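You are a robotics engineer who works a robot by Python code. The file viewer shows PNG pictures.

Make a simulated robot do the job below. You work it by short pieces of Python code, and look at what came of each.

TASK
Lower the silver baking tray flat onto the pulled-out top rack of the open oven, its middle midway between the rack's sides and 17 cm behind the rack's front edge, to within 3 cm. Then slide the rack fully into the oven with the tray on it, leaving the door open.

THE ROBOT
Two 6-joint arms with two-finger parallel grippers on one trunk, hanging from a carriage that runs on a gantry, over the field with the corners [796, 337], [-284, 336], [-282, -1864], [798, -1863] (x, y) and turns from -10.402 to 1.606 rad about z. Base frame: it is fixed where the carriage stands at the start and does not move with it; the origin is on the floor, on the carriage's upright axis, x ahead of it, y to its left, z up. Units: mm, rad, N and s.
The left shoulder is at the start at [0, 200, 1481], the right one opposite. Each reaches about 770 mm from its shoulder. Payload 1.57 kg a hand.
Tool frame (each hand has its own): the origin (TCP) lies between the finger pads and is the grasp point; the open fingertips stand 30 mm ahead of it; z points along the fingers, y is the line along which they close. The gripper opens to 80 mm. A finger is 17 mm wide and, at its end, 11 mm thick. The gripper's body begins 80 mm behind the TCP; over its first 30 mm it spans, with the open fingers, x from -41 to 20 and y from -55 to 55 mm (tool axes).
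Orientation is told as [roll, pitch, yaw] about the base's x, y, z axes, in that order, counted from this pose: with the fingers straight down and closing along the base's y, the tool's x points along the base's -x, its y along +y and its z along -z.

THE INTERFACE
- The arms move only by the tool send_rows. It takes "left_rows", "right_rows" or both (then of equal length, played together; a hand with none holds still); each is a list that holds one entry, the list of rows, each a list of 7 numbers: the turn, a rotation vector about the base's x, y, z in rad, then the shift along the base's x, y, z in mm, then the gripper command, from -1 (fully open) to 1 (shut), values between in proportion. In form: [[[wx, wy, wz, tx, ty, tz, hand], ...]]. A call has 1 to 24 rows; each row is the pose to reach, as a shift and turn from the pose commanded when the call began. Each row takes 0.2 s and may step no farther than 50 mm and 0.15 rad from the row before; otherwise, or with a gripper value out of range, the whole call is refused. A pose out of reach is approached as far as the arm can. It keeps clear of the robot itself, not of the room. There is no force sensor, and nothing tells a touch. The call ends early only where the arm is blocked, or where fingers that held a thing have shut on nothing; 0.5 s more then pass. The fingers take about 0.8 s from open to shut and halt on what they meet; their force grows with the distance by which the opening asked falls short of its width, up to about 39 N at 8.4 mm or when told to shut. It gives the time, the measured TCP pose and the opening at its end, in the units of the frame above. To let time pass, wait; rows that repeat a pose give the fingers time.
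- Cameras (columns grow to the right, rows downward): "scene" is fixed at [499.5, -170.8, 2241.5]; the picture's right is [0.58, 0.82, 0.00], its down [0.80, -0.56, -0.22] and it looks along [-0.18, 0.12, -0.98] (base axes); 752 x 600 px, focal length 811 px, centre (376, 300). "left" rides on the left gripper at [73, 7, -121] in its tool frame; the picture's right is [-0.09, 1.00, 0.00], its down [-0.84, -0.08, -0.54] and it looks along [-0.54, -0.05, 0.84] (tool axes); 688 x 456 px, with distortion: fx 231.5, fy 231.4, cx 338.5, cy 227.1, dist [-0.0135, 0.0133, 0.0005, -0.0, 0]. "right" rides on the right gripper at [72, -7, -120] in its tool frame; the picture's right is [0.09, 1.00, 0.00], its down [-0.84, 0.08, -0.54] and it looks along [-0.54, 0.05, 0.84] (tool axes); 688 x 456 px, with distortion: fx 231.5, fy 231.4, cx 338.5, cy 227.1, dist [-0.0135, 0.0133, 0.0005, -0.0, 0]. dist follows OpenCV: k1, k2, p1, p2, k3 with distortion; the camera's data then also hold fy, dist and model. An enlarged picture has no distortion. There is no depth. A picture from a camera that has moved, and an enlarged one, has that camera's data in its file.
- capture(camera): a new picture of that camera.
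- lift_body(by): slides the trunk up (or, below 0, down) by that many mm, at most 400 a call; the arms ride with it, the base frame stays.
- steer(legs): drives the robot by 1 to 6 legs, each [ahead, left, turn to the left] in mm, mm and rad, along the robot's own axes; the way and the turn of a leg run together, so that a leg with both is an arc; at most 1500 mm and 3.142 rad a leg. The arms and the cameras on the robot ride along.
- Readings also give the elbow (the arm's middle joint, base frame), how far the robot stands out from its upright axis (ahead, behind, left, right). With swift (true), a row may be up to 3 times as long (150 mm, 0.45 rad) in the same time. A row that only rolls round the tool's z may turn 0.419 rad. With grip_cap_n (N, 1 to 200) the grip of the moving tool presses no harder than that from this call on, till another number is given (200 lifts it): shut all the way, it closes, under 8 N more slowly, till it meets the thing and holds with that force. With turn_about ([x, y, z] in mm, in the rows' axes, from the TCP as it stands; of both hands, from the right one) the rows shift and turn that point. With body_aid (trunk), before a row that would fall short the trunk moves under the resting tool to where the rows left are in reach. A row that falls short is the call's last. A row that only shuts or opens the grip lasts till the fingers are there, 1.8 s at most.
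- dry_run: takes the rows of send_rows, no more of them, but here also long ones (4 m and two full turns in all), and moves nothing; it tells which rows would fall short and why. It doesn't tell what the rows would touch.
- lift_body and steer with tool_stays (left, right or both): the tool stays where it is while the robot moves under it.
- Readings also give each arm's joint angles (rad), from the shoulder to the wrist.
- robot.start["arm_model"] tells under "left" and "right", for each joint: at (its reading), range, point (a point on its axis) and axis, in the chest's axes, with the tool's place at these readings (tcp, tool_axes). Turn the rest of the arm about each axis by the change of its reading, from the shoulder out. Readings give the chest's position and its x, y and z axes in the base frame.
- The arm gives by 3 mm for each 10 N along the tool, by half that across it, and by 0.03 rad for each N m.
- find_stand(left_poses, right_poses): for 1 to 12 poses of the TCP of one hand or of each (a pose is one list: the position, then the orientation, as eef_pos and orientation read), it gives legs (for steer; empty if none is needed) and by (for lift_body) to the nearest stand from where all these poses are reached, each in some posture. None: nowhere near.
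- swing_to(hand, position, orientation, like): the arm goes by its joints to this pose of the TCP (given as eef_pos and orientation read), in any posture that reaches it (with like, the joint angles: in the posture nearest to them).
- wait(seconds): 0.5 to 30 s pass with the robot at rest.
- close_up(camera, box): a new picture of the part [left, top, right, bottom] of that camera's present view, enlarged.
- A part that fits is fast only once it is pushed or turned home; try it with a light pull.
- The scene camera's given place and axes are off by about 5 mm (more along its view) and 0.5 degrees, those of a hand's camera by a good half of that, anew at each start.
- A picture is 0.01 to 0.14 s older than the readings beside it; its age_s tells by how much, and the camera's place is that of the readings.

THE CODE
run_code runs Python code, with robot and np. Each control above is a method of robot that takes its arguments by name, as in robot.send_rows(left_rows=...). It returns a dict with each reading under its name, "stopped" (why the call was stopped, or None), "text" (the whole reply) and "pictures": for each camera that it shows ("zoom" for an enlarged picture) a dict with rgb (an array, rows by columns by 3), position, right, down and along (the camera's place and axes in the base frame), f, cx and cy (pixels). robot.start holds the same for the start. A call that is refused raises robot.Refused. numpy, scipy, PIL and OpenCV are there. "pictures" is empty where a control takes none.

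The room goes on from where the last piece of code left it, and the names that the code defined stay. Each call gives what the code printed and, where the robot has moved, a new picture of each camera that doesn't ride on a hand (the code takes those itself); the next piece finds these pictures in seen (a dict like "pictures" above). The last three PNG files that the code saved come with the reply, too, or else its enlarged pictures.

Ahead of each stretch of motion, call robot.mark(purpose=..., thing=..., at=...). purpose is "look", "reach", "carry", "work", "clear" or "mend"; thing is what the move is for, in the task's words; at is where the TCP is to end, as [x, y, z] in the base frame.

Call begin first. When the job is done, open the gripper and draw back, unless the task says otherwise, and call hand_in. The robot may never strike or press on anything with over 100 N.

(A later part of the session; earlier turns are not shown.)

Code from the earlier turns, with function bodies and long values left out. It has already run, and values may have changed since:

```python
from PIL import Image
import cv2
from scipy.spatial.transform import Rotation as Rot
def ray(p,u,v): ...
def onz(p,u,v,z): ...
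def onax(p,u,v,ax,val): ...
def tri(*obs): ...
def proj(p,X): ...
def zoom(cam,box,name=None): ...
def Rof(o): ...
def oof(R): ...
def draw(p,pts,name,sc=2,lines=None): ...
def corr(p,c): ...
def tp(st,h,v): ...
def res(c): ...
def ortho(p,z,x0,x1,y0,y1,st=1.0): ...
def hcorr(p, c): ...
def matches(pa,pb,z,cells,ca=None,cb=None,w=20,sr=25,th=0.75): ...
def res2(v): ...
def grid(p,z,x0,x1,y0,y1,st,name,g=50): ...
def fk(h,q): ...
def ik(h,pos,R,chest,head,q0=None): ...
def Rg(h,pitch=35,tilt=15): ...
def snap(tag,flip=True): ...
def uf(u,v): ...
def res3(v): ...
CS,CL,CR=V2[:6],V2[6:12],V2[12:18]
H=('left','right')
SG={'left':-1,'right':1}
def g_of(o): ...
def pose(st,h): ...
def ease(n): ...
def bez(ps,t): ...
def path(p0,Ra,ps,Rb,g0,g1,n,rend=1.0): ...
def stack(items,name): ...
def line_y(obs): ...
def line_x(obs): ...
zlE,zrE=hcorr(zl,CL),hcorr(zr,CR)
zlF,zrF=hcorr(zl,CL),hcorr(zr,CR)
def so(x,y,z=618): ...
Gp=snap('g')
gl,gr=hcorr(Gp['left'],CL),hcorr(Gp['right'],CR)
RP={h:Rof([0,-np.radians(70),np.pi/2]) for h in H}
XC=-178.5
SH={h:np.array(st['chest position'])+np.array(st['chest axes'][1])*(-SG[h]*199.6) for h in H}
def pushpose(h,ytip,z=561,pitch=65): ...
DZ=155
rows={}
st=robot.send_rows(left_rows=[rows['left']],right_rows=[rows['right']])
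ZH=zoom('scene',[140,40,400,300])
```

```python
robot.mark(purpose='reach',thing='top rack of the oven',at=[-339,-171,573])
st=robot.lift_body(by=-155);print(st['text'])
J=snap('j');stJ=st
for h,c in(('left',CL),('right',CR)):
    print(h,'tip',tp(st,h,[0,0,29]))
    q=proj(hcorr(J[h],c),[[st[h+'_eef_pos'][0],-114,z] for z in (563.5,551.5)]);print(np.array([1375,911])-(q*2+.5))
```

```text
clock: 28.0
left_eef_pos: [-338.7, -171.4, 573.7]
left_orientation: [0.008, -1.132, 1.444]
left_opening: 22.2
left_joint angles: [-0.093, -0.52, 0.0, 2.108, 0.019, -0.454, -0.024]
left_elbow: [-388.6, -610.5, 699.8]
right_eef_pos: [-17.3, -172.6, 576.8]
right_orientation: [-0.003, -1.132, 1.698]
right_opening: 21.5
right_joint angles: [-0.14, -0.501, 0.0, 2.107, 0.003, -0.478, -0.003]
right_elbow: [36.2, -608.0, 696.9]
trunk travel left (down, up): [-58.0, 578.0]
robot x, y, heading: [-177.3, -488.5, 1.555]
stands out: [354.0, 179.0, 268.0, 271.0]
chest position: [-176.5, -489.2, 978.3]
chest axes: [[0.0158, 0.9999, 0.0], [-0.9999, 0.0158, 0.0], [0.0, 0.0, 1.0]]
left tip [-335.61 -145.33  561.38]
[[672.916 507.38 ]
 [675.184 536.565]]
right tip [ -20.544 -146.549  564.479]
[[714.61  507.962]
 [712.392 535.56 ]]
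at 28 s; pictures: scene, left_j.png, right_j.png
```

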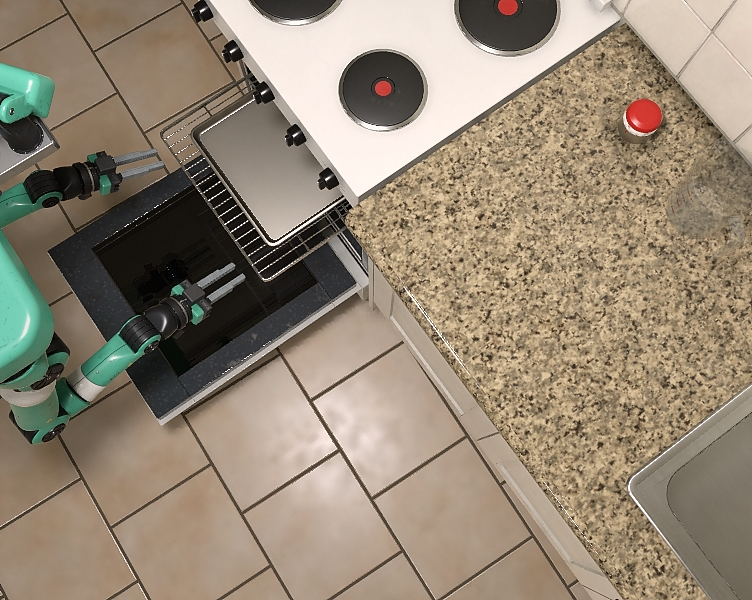

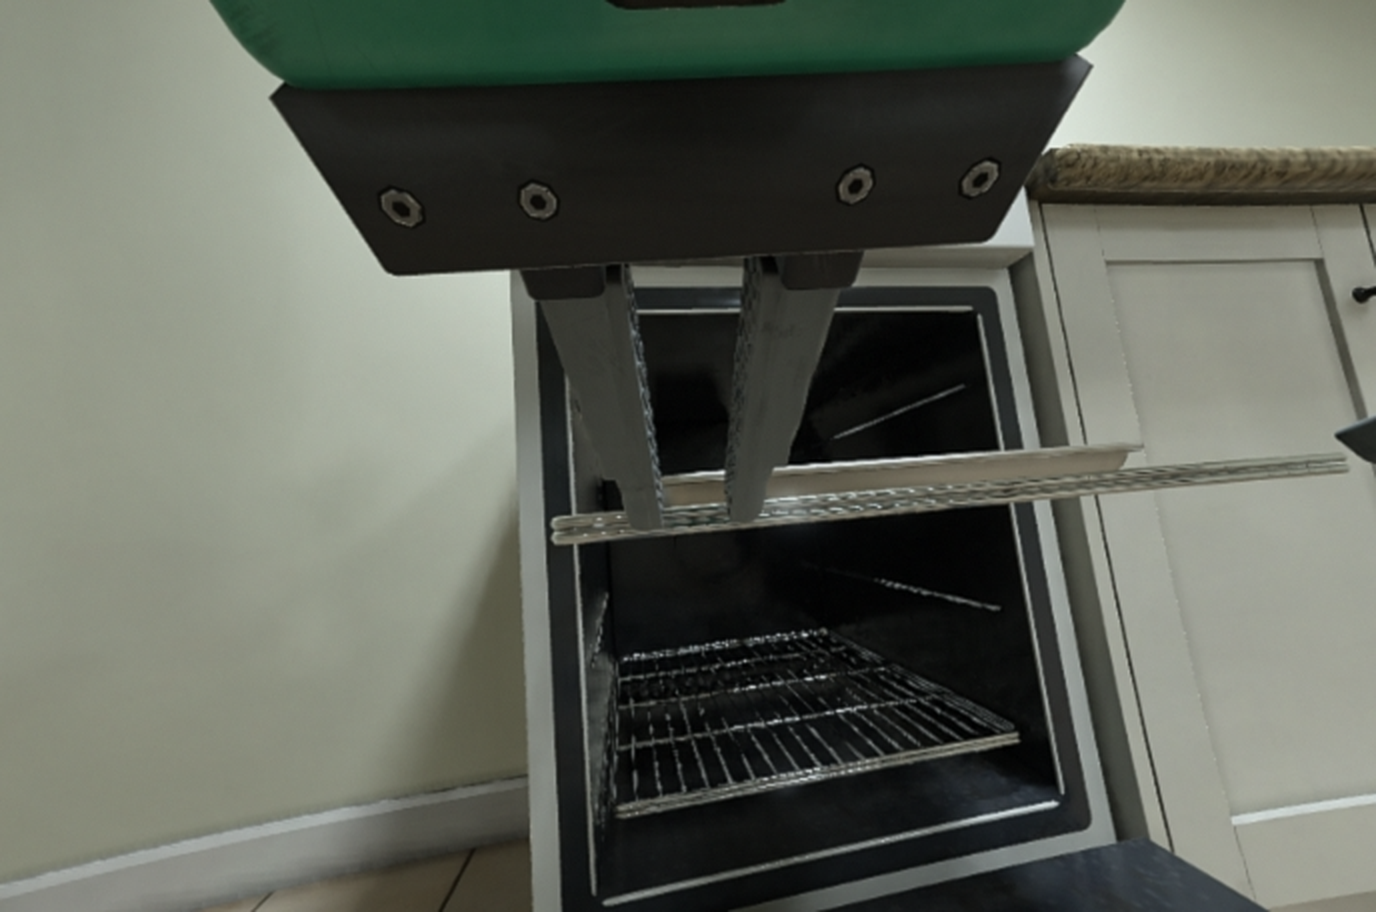

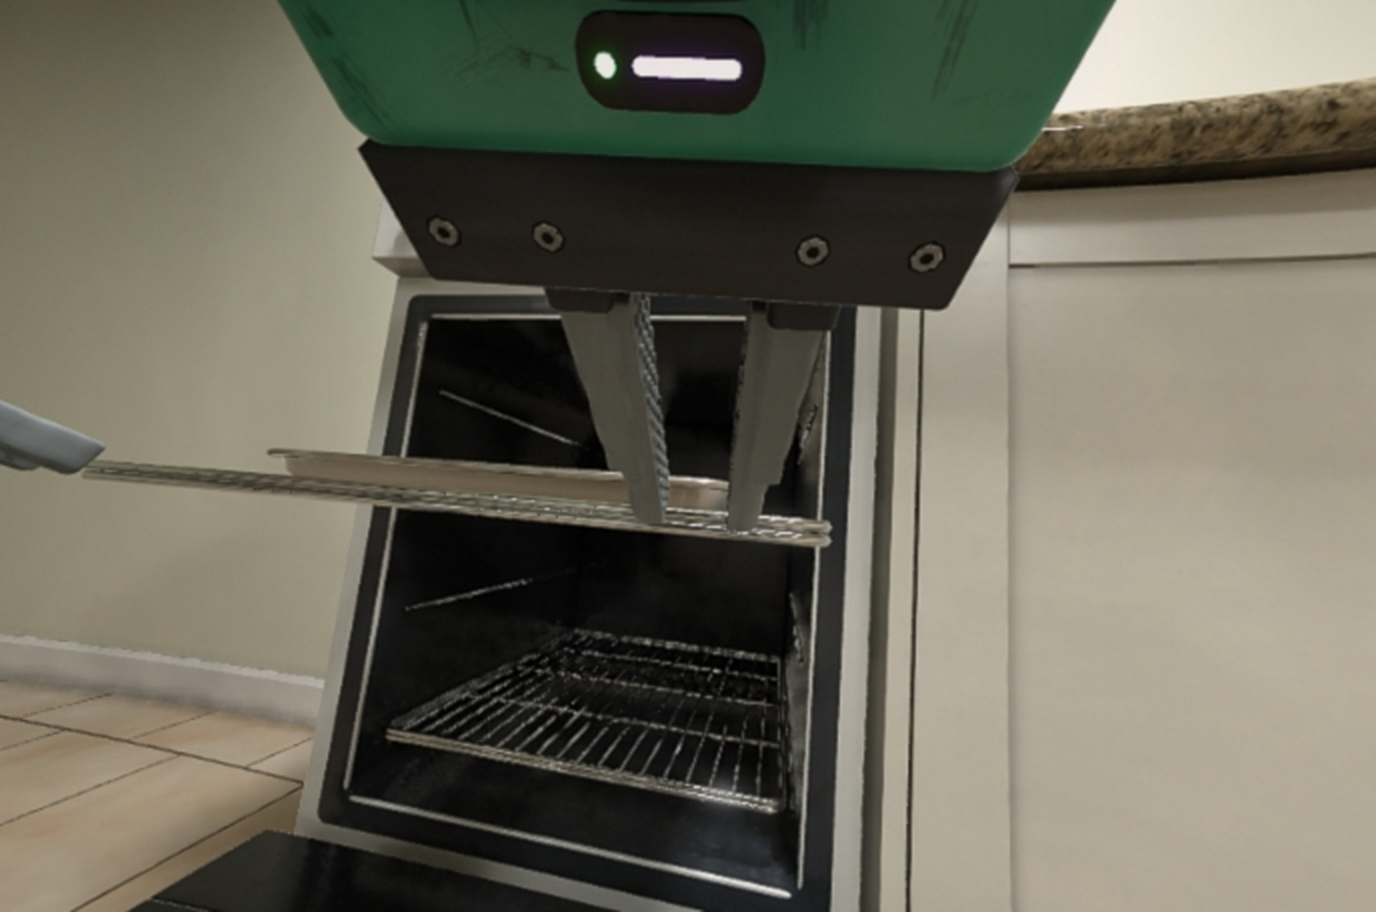

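```python
jl,jr=hcorr(J['left'],CL),hcorr(J['right'],CR)
print('lower front',line_x([(jl,*uf(800,774)),so(-200,94.)]),line_x([(jr,*uf(600,775)),so(-100,94.5)]))
print('sill',line_x([(jl,*uf(830,853)),so(-150,75)]))
def pushrows(ys,y0,z0,z1=560):
    out={}
    for h in H:
        p0,Ra=pushpose(h,y0[h],z0[h]);rr=[]
        for i,y in enumerate(ys):
            p,R=pushpose(h,y,z0[h]+(z1-z0[h])*min(1,(i+1)/2))
            rr.append([*map(float,Rot.from_matrix(R@Ra.T).as_rotvec()),*map(float,p-p0),g_of(22)])
        out[h]=rr
    return out
steps=np.array([5,8,8,8,8,10,13,16,19,20,20,20,20,20,19,17,15,13,10,8,6,4,3,2.])
ys=-145+np.cumsum(steps);print(ys)
rows=pushrows(ys,{'left':-145.2,'right':-145.7},{'left':561.2,'right':563})
print(robot.dry_run(left_rows=[rows['left']],right_rows=[rows['right']])['text'])
```

```text
lower front (array([143.264, 312.144]), array([-0., -0.])) (array([145.361, 302.832]), array([-0., -0.]))
sill (array([129.879, 250.646]), array([-0., -0.]))
[-140. -132. -124. -116. -108.  -98.  -85.  -69.  -50.  -30.  -10.   10.
   30.   50.   69.   86.  101.  114.  124.  132.  138.  142.  145.  147.]
every row is in reach
at 28 s; pictures: scene
```

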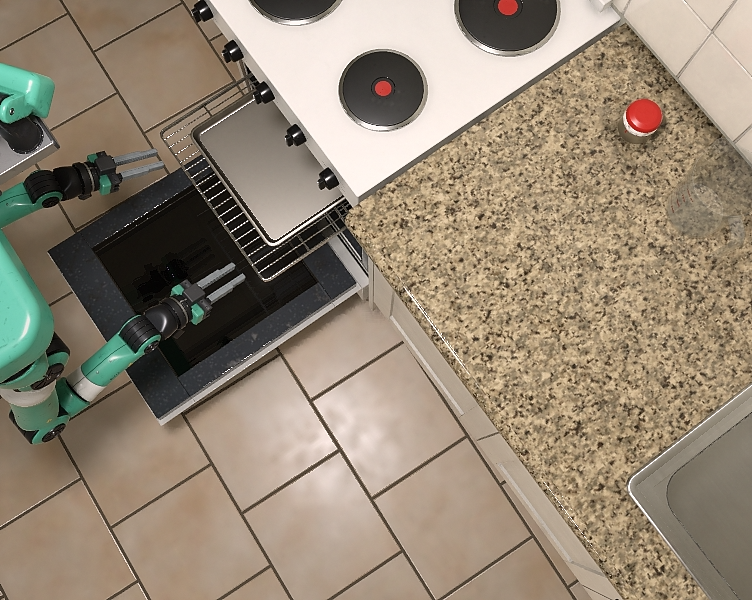

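```python
steps=np.array([5,8,8,8,8,10,13,16,18,20,20,20,20,19,18,17,15,12,10,8,6,4,2.5,1.5])
ys=-145+np.cumsum(steps);print(ys[-1])
rows=pushrows(ys,{'left':-145.2,'right':-145.7},{'left':561.2,'right':563},559.5)
robot.mark(purpose='work',thing='top rack of the oven',at=list(map(float,pushpose('left',142,559.5)[0])))
st=robot.send_rows(left_rows=[rows['left']],right_rows=[rows['right']]);print(st['text'])
K=snap('k');stK=st
for h in H: print(h,'tip',tp(st,h,[0,0,29]))
```

```text
142.0
clock: 33.1
left_eef_pos: [-336.9, 110.7, 571.3]
left_orientation: [0.003, -1.13, 1.501]
left_opening: 21.7
left_joint angles: [-0.045, 0.475, 0.0, 1.0, 0.012, -0.344, -0.016]
left_elbow: [-364.5, -316.4, 722.0]
right_eef_pos: [-17.5, 111.1, 572.0]
right_orientation: [0.0, -1.133, 1.645]
right_opening: 21.8
right_joint angles: [-0.082, 0.506, 0.0, 0.939, 0.014, -0.311, -0.016]
right_elbow: [12.5, -318.2, 730.9]
left joints allow a turn about the tool's z of: [2.967, -2.967]
right joints allow a turn about the tool's z of: [2.967, -2.967]
trunk travel left (down, up): [-58.0, 578.0]
robot x, y, heading: [-177.3, -488.7, 1.555]
stands out: [636.0, 94.0, 265.0, 268.0]
chest position: [-176.9, -491.6, 978.8]
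chest axes: [[0.0159, 0.9999, -0.002], [-0.9999, 0.0159, -0.0001], [-0.0001, 0.002, 1.0]]
left tip [-335.158  136.87   558.927]
right tip [-19.447 137.293 559.706]
at 33 s; pictures: scene, left_k.png, right_k.png
```

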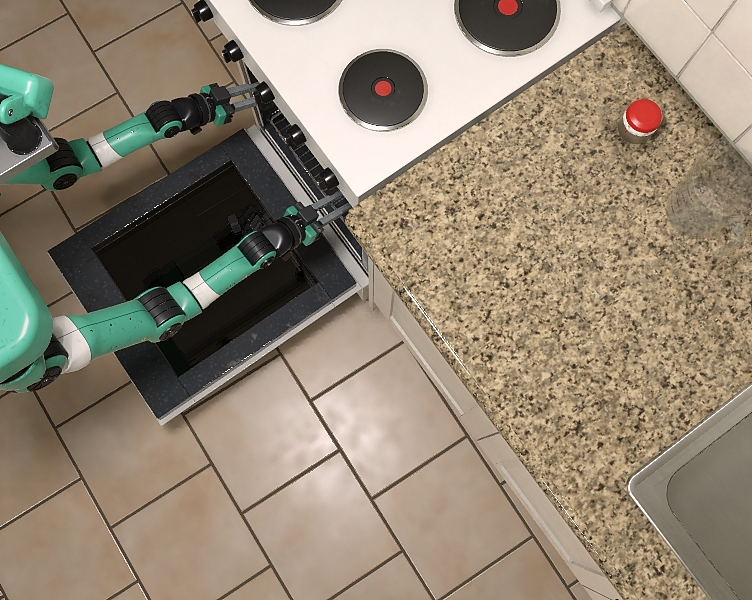

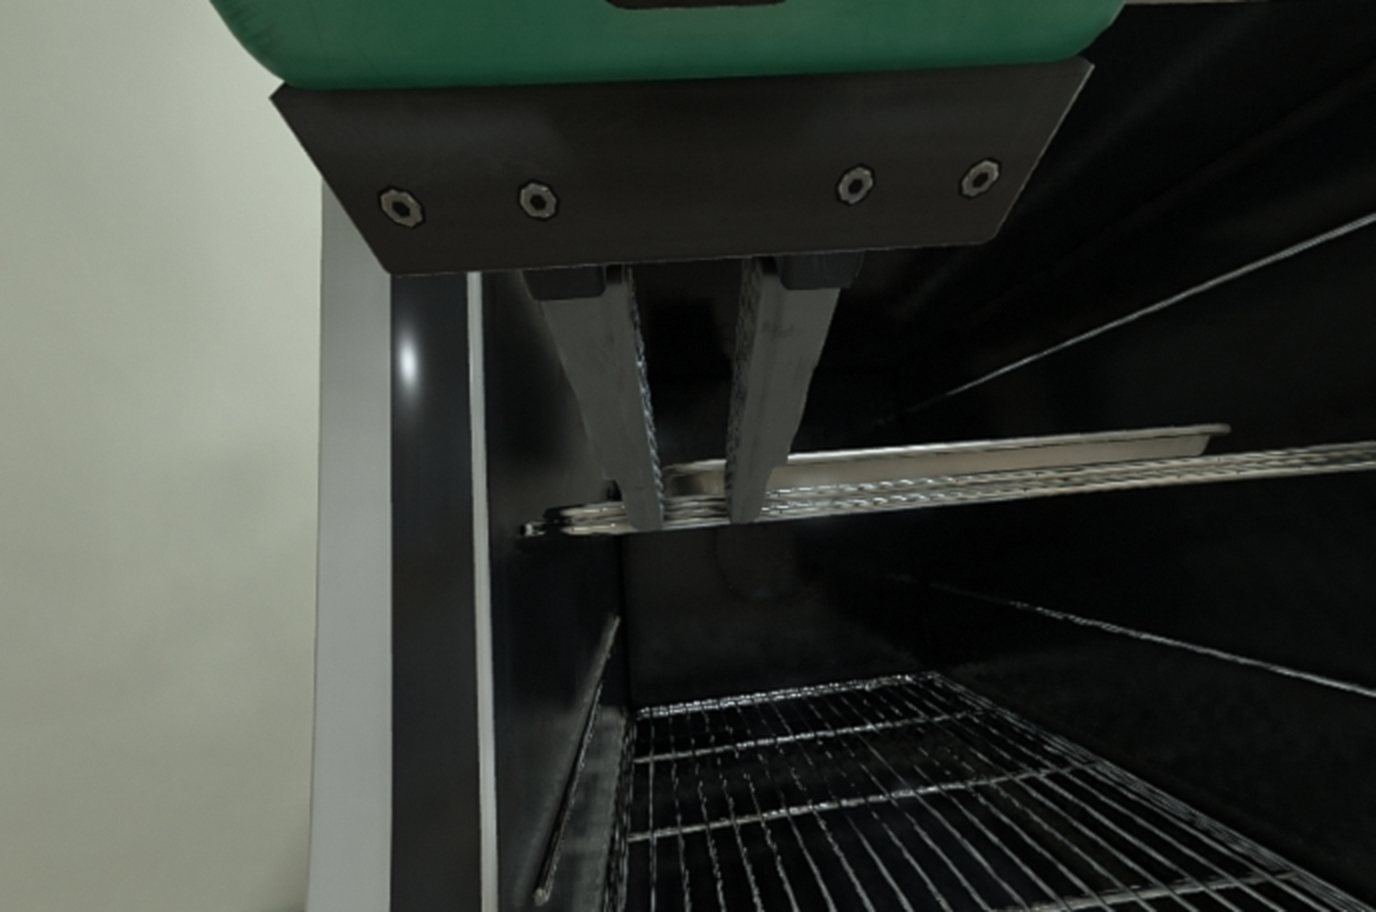

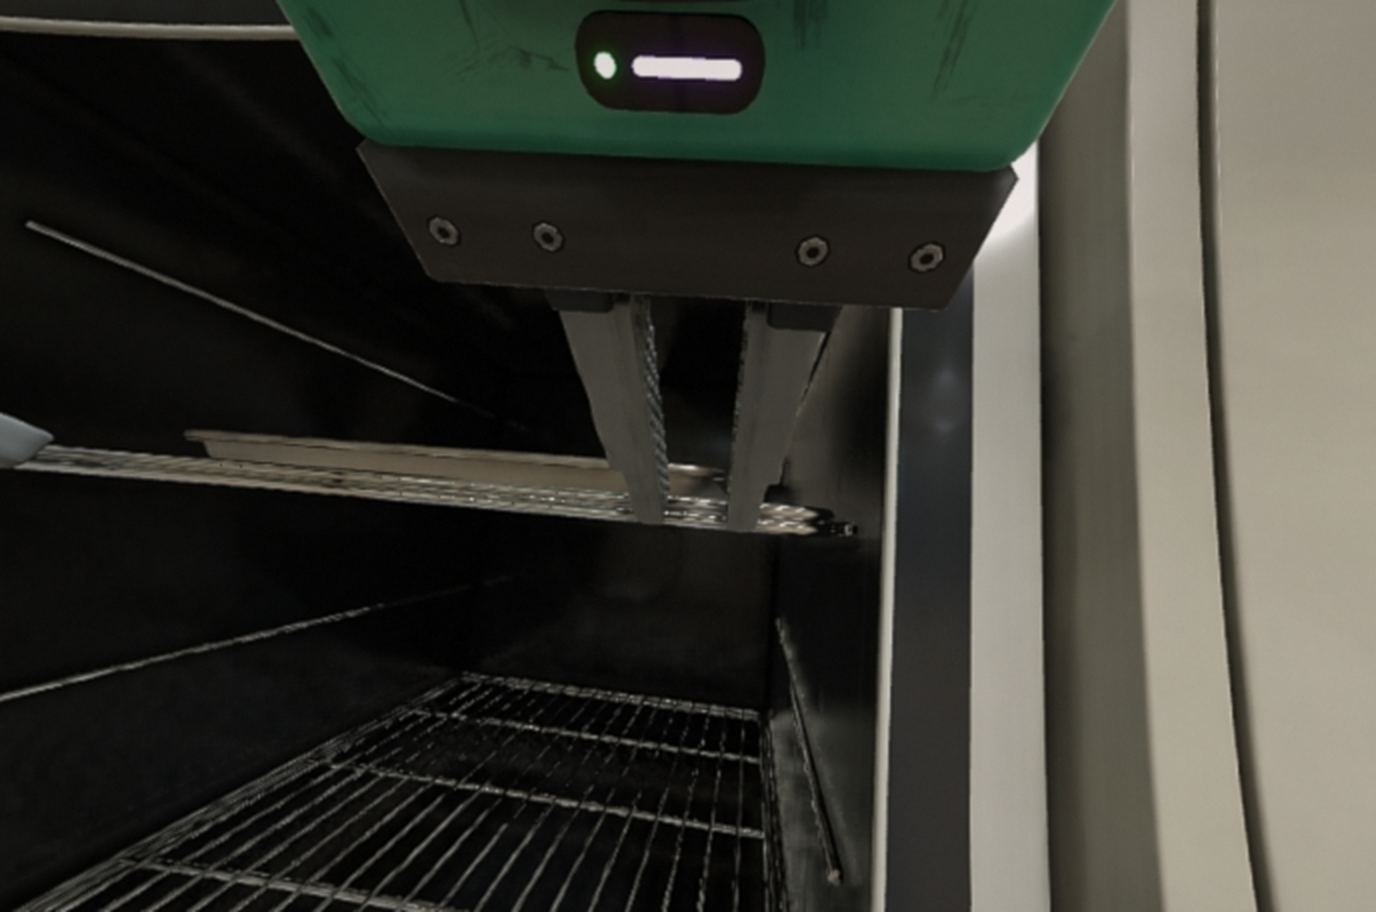

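```python
ZK=zoom('scene',[220,70,370,230])
grid(corr(ZK,CS),558,-420,60,30,170,.35,'g4.png',g=20)
zl=zoom('left',[320,160,460,240]);zr=zoom('right',[230,160,370,240])
Image.fromarray(zl['rgb']).resize((1376,904),Image.LANCZOS).rotate(180).save('z1.png')
zr2=zoom('right',[570,190,688,270])
Image.fromarray(zr2['rgb']).resize((1376,904),Image.LANCZOS).rotate(180).save('z2.png')
```

```text
at 33 s; pictures: g4.png, z1.png, z2.png
```

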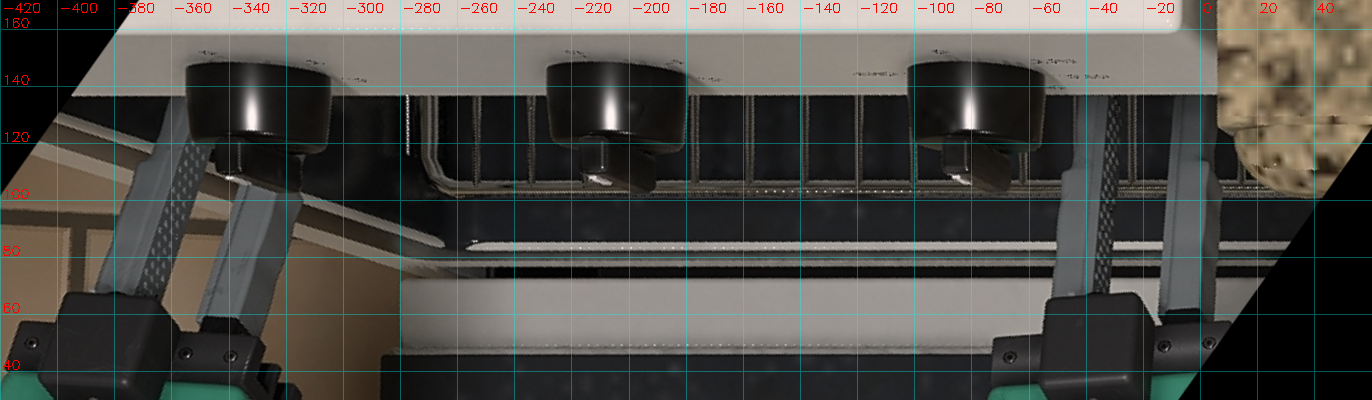

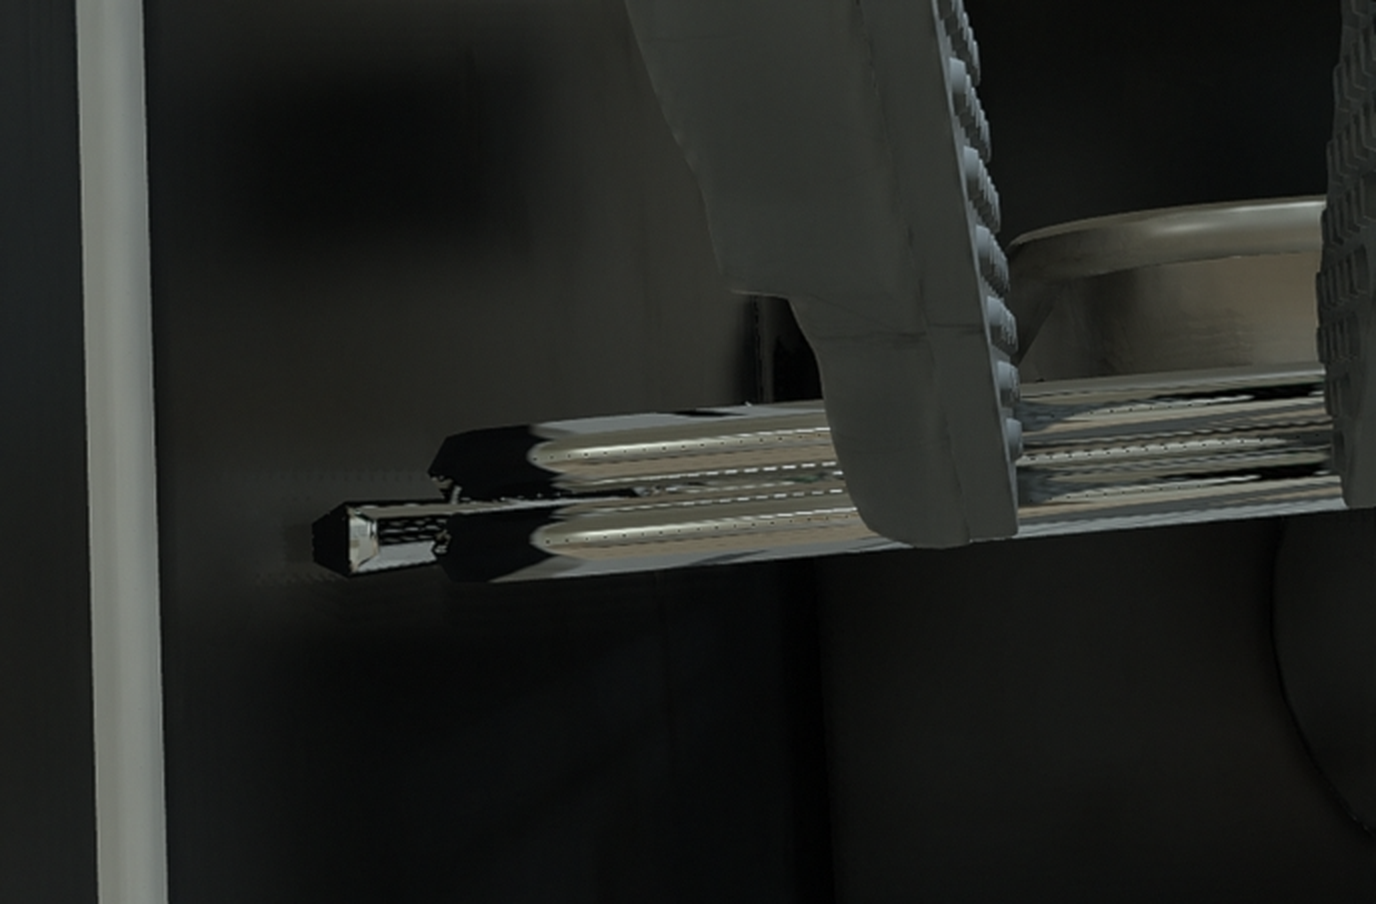

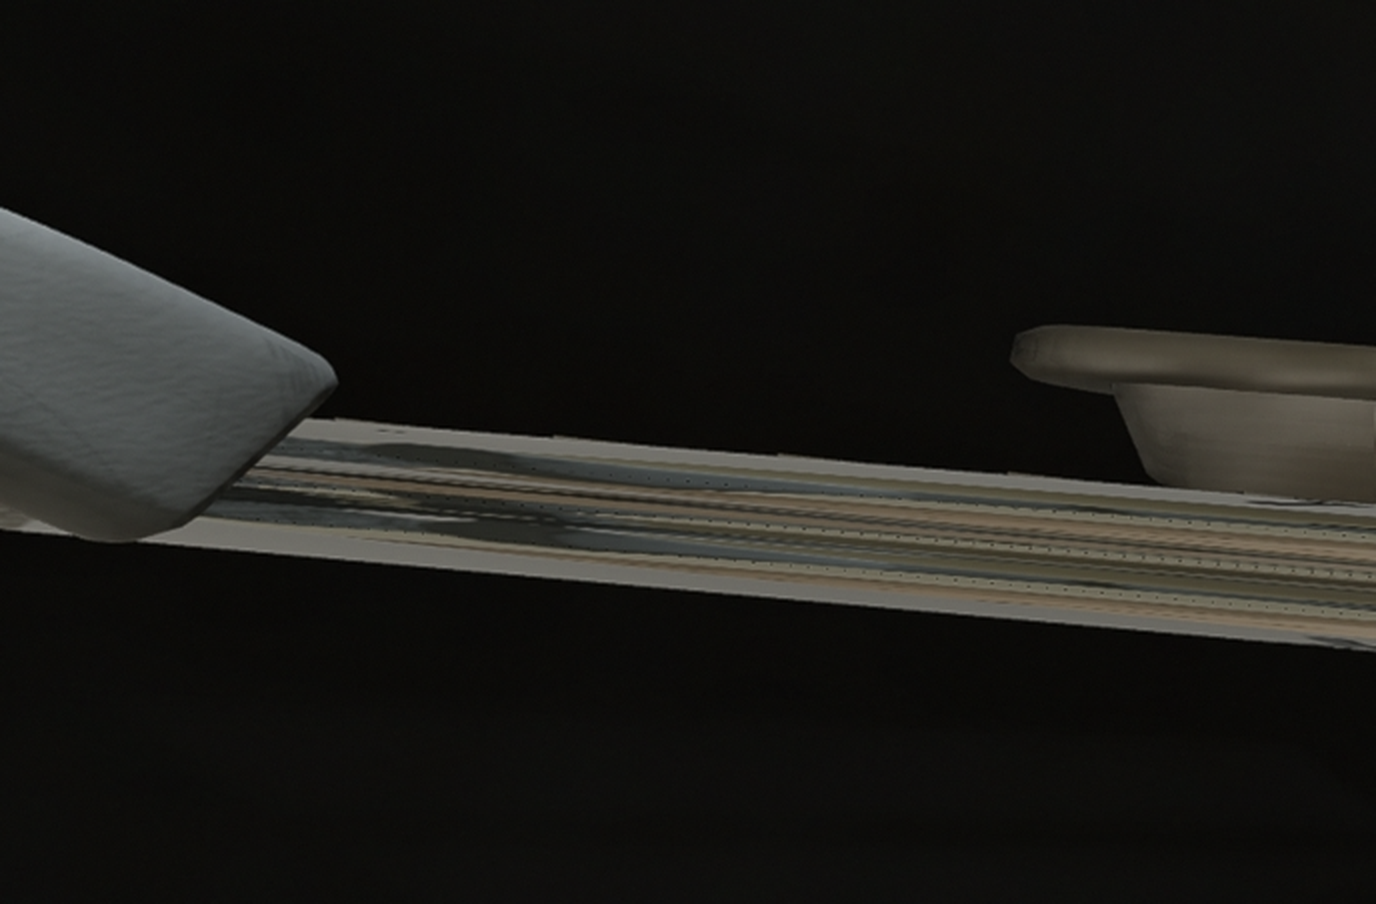

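```python
robot.mark(purpose='work',thing='top rack of the oven',at=[-337,115,571.5])
rw=[[0,0,0,0,y,0,g_of(22)] for y in (1.5,3.,4.)]
st=robot.send_rows(left_rows=[rw],right_rows=[rw]);print(st['text'])
for h in H: print(h,'tip',tp(st,h,[0,0,29]))
zl2=zoom('left',[320,160,460,240])
Image.fromarray(zl2['rgb']).resize((1376,904),Image.LANCZOS).rotate(180).save('z1.png')
L_=snap('l')
def edge(p,v0,v1,u0,u1):
    g=cv2.cvtColor(p['rgb'],cv2.COLOR_RGB2GRAY).astype(float)[v0:v1,u0:u1].mean(0);d=np.abs(np.diff(g));i=d.argmax();w=d[i-2:i+3];return u0+.5+(w*np.arange(i-2,i+3)).sum()/w.sum()
for nm,Pp in(('before',K),('after',L_)):
    ul=edge(Pp['left'],220,240,515,545);ur=edge(Pp['right'],220,240,155,180)
    print(nm,ul,ur,onax(hcorr(K['left'],CL),ul,230,0,-458)[1],onax(hcorr(K['right'],CR),ur,230,0,100)[1])
```

```text
clock: 33.9
left_eef_pos: [-336.9, 110.7, 571.1]
left_orientation: [0.008, -1.133, 1.497]
left_opening: 21.8
left_joint angles: [-0.047, 0.483, 0.0, 0.981, 0.0, -0.328, -0.003]
left_elbow: [-366.7, -320.4, 727.8]
right_eef_pos: [-17.6, 111.1, 571.9]
right_orientation: [-0.005, -1.134, 1.649]
right_opening: 21.8
right_joint angles: [-0.084, 0.517, 0.0, 0.92, 0.007, -0.298, -0.01]
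right_elbow: [8.0, -315.7, 732.6]
left joints allow a turn about the tool's z of: [2.967, -2.967]
right joints allow a turn about the tool's z of: [2.967, -2.967]
trunk travel left (down, up): [-58.0, 578.0]
robot x, y, heading: [-177.3, -488.7, 1.555]
stands out: [636.0, 94.0, 265.0, 268.0]
chest position: [-176.5, -493.7, 979.6]
chest axes: [[0.0158, 0.9999, -0.0034], [-0.9999, 0.0158, -0.0002], [-0.0001, 0.0034, 1.0]]
left tip [-335.195  136.91   558.806]
right tip [-19.508 137.308 559.632]
before 528.0058717253839 167.09377401998464 139.9163394244698 137.10978585002226
after 527.6333930170099 167.08601553829078 140.2648259057312 137.10092753444675
at 34 s; pictures: scene, z1.png, left_l.png, right_l.png
```

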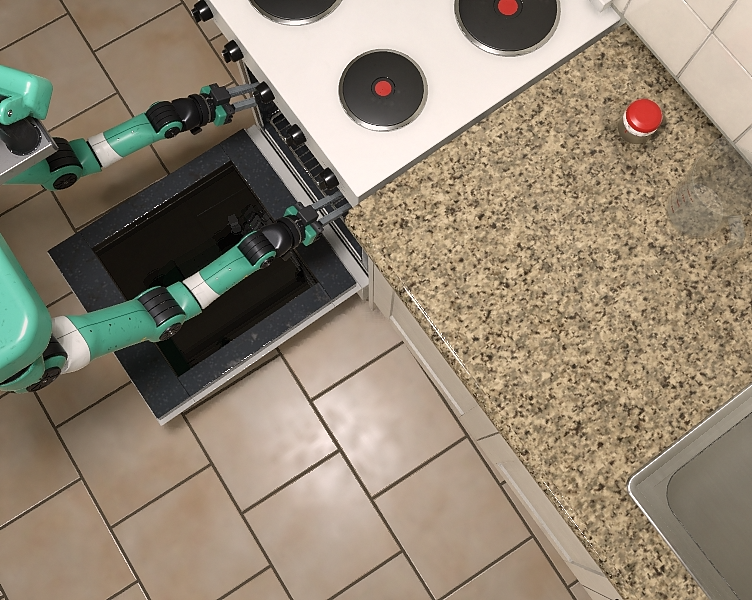

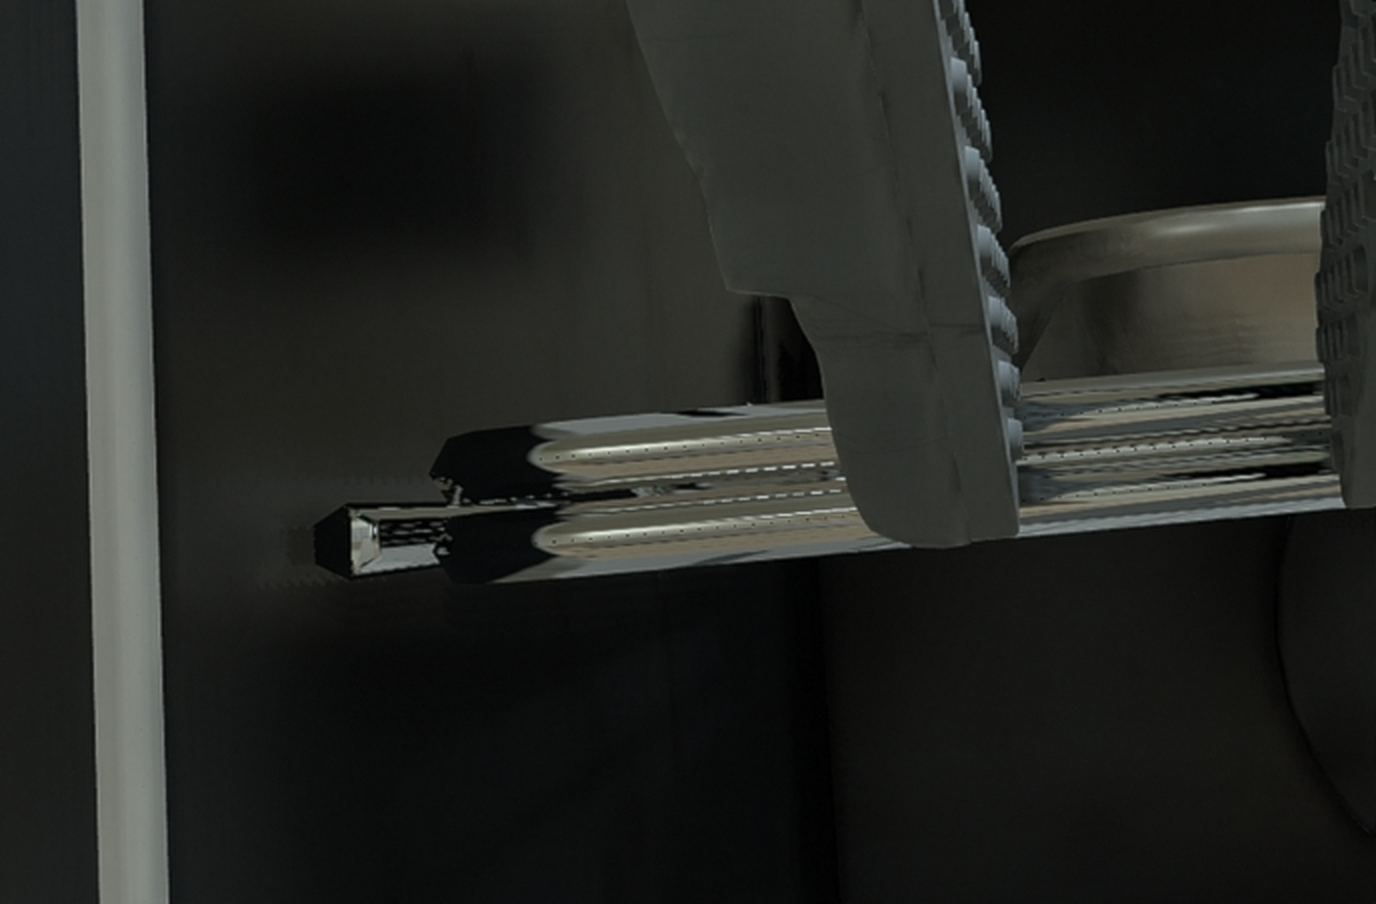

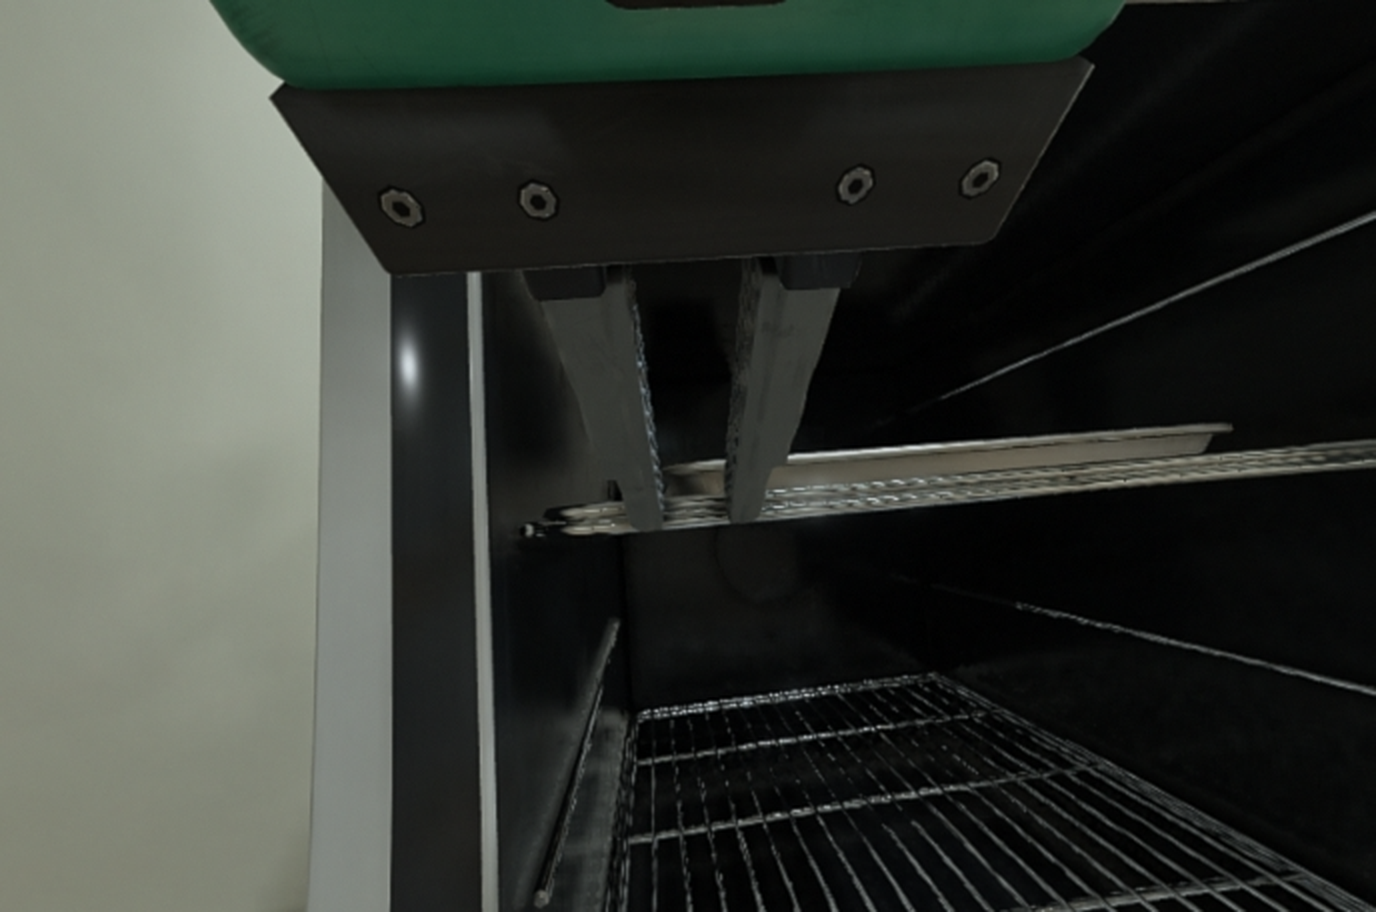

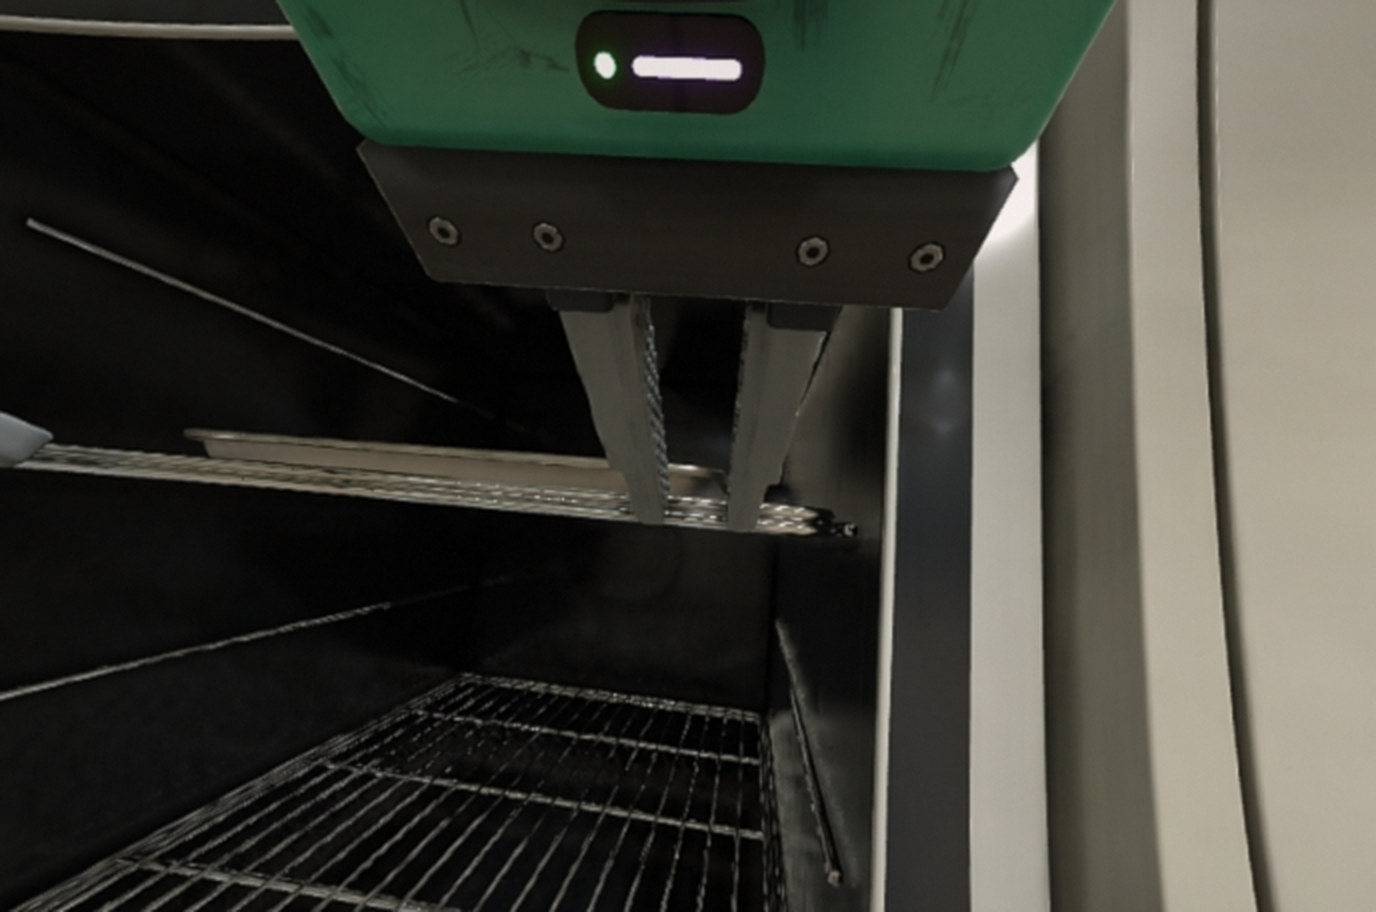

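```python
rows={}
for h in H:
    p0,Ra=pushpose(h,146,559.5);rr=[]
    for t in ease(10):
        y,z=bez([[146,559.5],[40,562],[-80,630]],t)
        p,R=pushpose(h,y,z)
        rr.append([*map(float,Rot.from_matrix(R@Ra.T).as_rotvec()),*map(float,p-p0),float(g_of(22+58*np.clip((t-.2)/.65,0,1)))])
    rows[h]=rr
d=robot.dry_run(left_rows=[rows['left']],right_rows=[rows['right']])['text'];print(d)
if 'every row' in d:
    robot.mark(purpose='clear',thing='top rack of the oven',at=list(map(float,pushpose('left',-80,630)[0])))
    st=robot.send_rows(left_rows=[rows['left']],right_rows=[rows['right']]);print(st['text'])
    M_=snap('m')
```

```text
every row is in reach
clock: 36.5
left_eef_pos: [-339.3, -107.0, 643.9]
left_orientation: [-0.001, -1.131, 1.471]
left_opening: 79.9
left_joint angles: [-0.075, -0.279, 0.0, 2.25, 0.014, -0.841, -0.014]
left_elbow: [-380.9, -537.4, 679.3]
right_eef_pos: [-16.9, -105.6, 642.4]
right_orientation: [0.006, -1.13, 1.668]
right_opening: 80.2
right_joint angles: [-0.122, -0.253, 0.0, 2.229, -0.002, -0.848, 0.005]
right_elbow: [27.7, -536.7, 676.8]
left joints allow a turn about the tool's z of: [2.967, -2.967]
right joints allow a turn about the tool's z of: [2.967, -2.967]
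trunk travel left (down, up): [-58.0, 578.0]
robot x, y, heading: [-177.3, -488.5, 1.555]
stands out: [423.0, 112.0, 267.0, 270.0]
chest position: [-176.2, -490.0, 978.8]
chest axes: [[0.0158, 0.9999, 0.0001], [-0.9999, 0.0158, 0.0], [0.0, -0.0001, 1.0]]
at 36 s; pictures: scene, left_m.png, right_m.png
```

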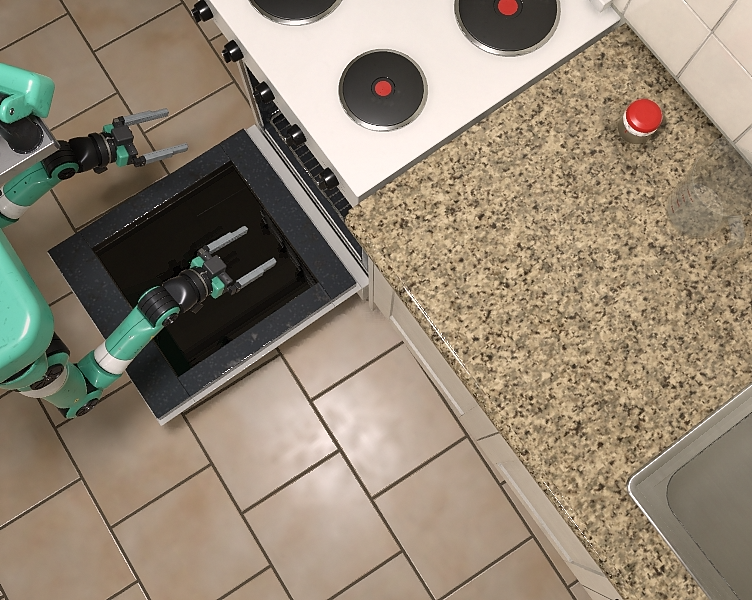

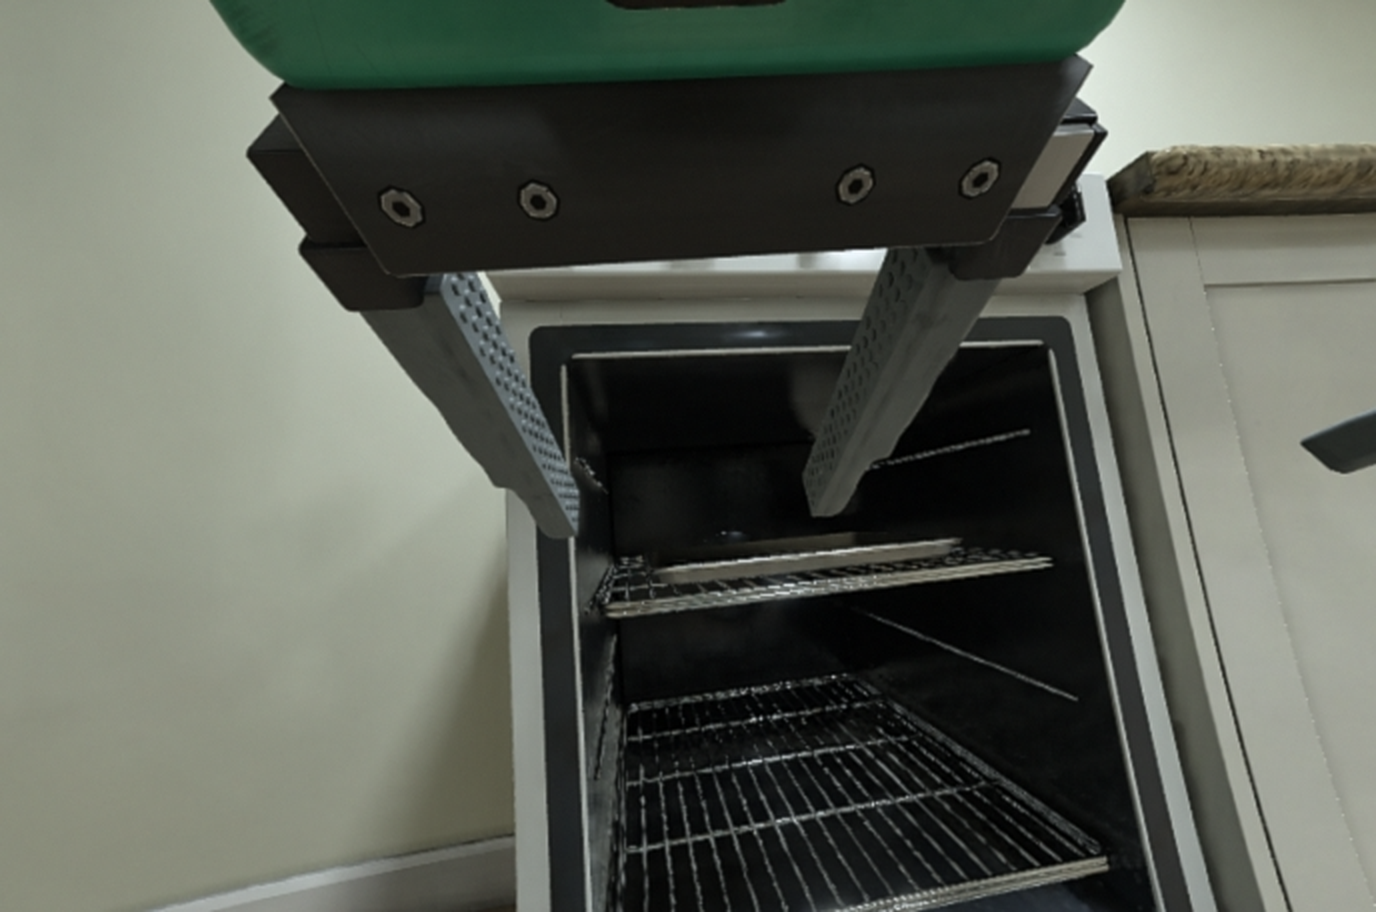

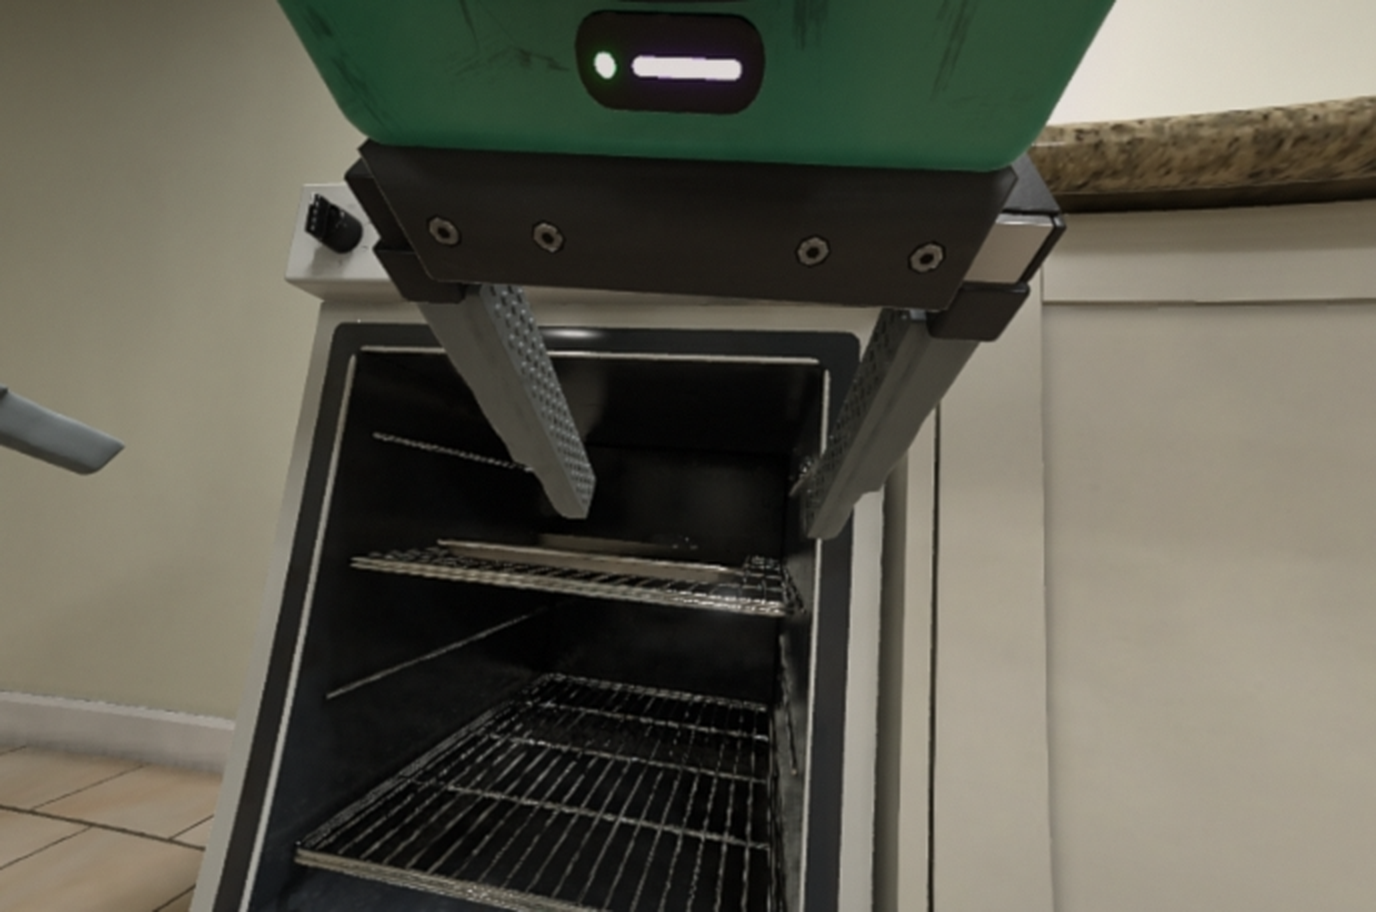

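```python
def rrect(cx,cy,w,d,r,z):
    pts=[]
    for (sx,sy,a0) in((1,1,0),(-1,1,90),(-1,-1,180),(1,-1,270)):
        for a in np.radians(np.linspace(a0,a0+90,5)): pts.append([cx+sx*(w/2-r)+r*np.cos(a),cy+sy*(d/2-r)+r*np.sin(a),z])
    return pts+pts[:1]
for h,c,box in(('left',CL,[140,110,410,240]),('right',CR,[270,110,540,240])):
    z=hcorr(zoom(h,box),c);z['rgb']=(255*(z['rgb']/255.)**.6).astype(np.uint8)
    draw(z,[],f'fin_{h}.png',2,[rrect(XC,140+170,330,238,21,581),rrect(XC,140+240,420,480,14,563)])
    Image.open(f'fin_{h}.png').rotate(180).save(f'fin_{h}.png')
ml,mr=hcorr(M_['left'],CL),hcorr(M_['right'],CR)
print('top rack corners',onax(ml,*uf(1053,563),0,27),onax(mr,*uf(351,563),0,-384))
print('low rack corners',onax(ml,*uf(1110,863),0,27),onax(mr,*uf(296,856),0,-384))
print('tray corners',onax(ml,*uf(962,541),0,-19),onax(mr,*uf(437,543),0,-338))
```

```text
top rack corners [ 27.    143.993 556.806] [-384.     144.466  553.34 ]
low rack corners [ 27.    144.042 307.598] [-384.     143.698  301.36 ]
tray corners [-19.    200.447 578.676] [-338.     198.603  573.882]
at 36 s; pictures: fin_left.png, fin_right.png
```

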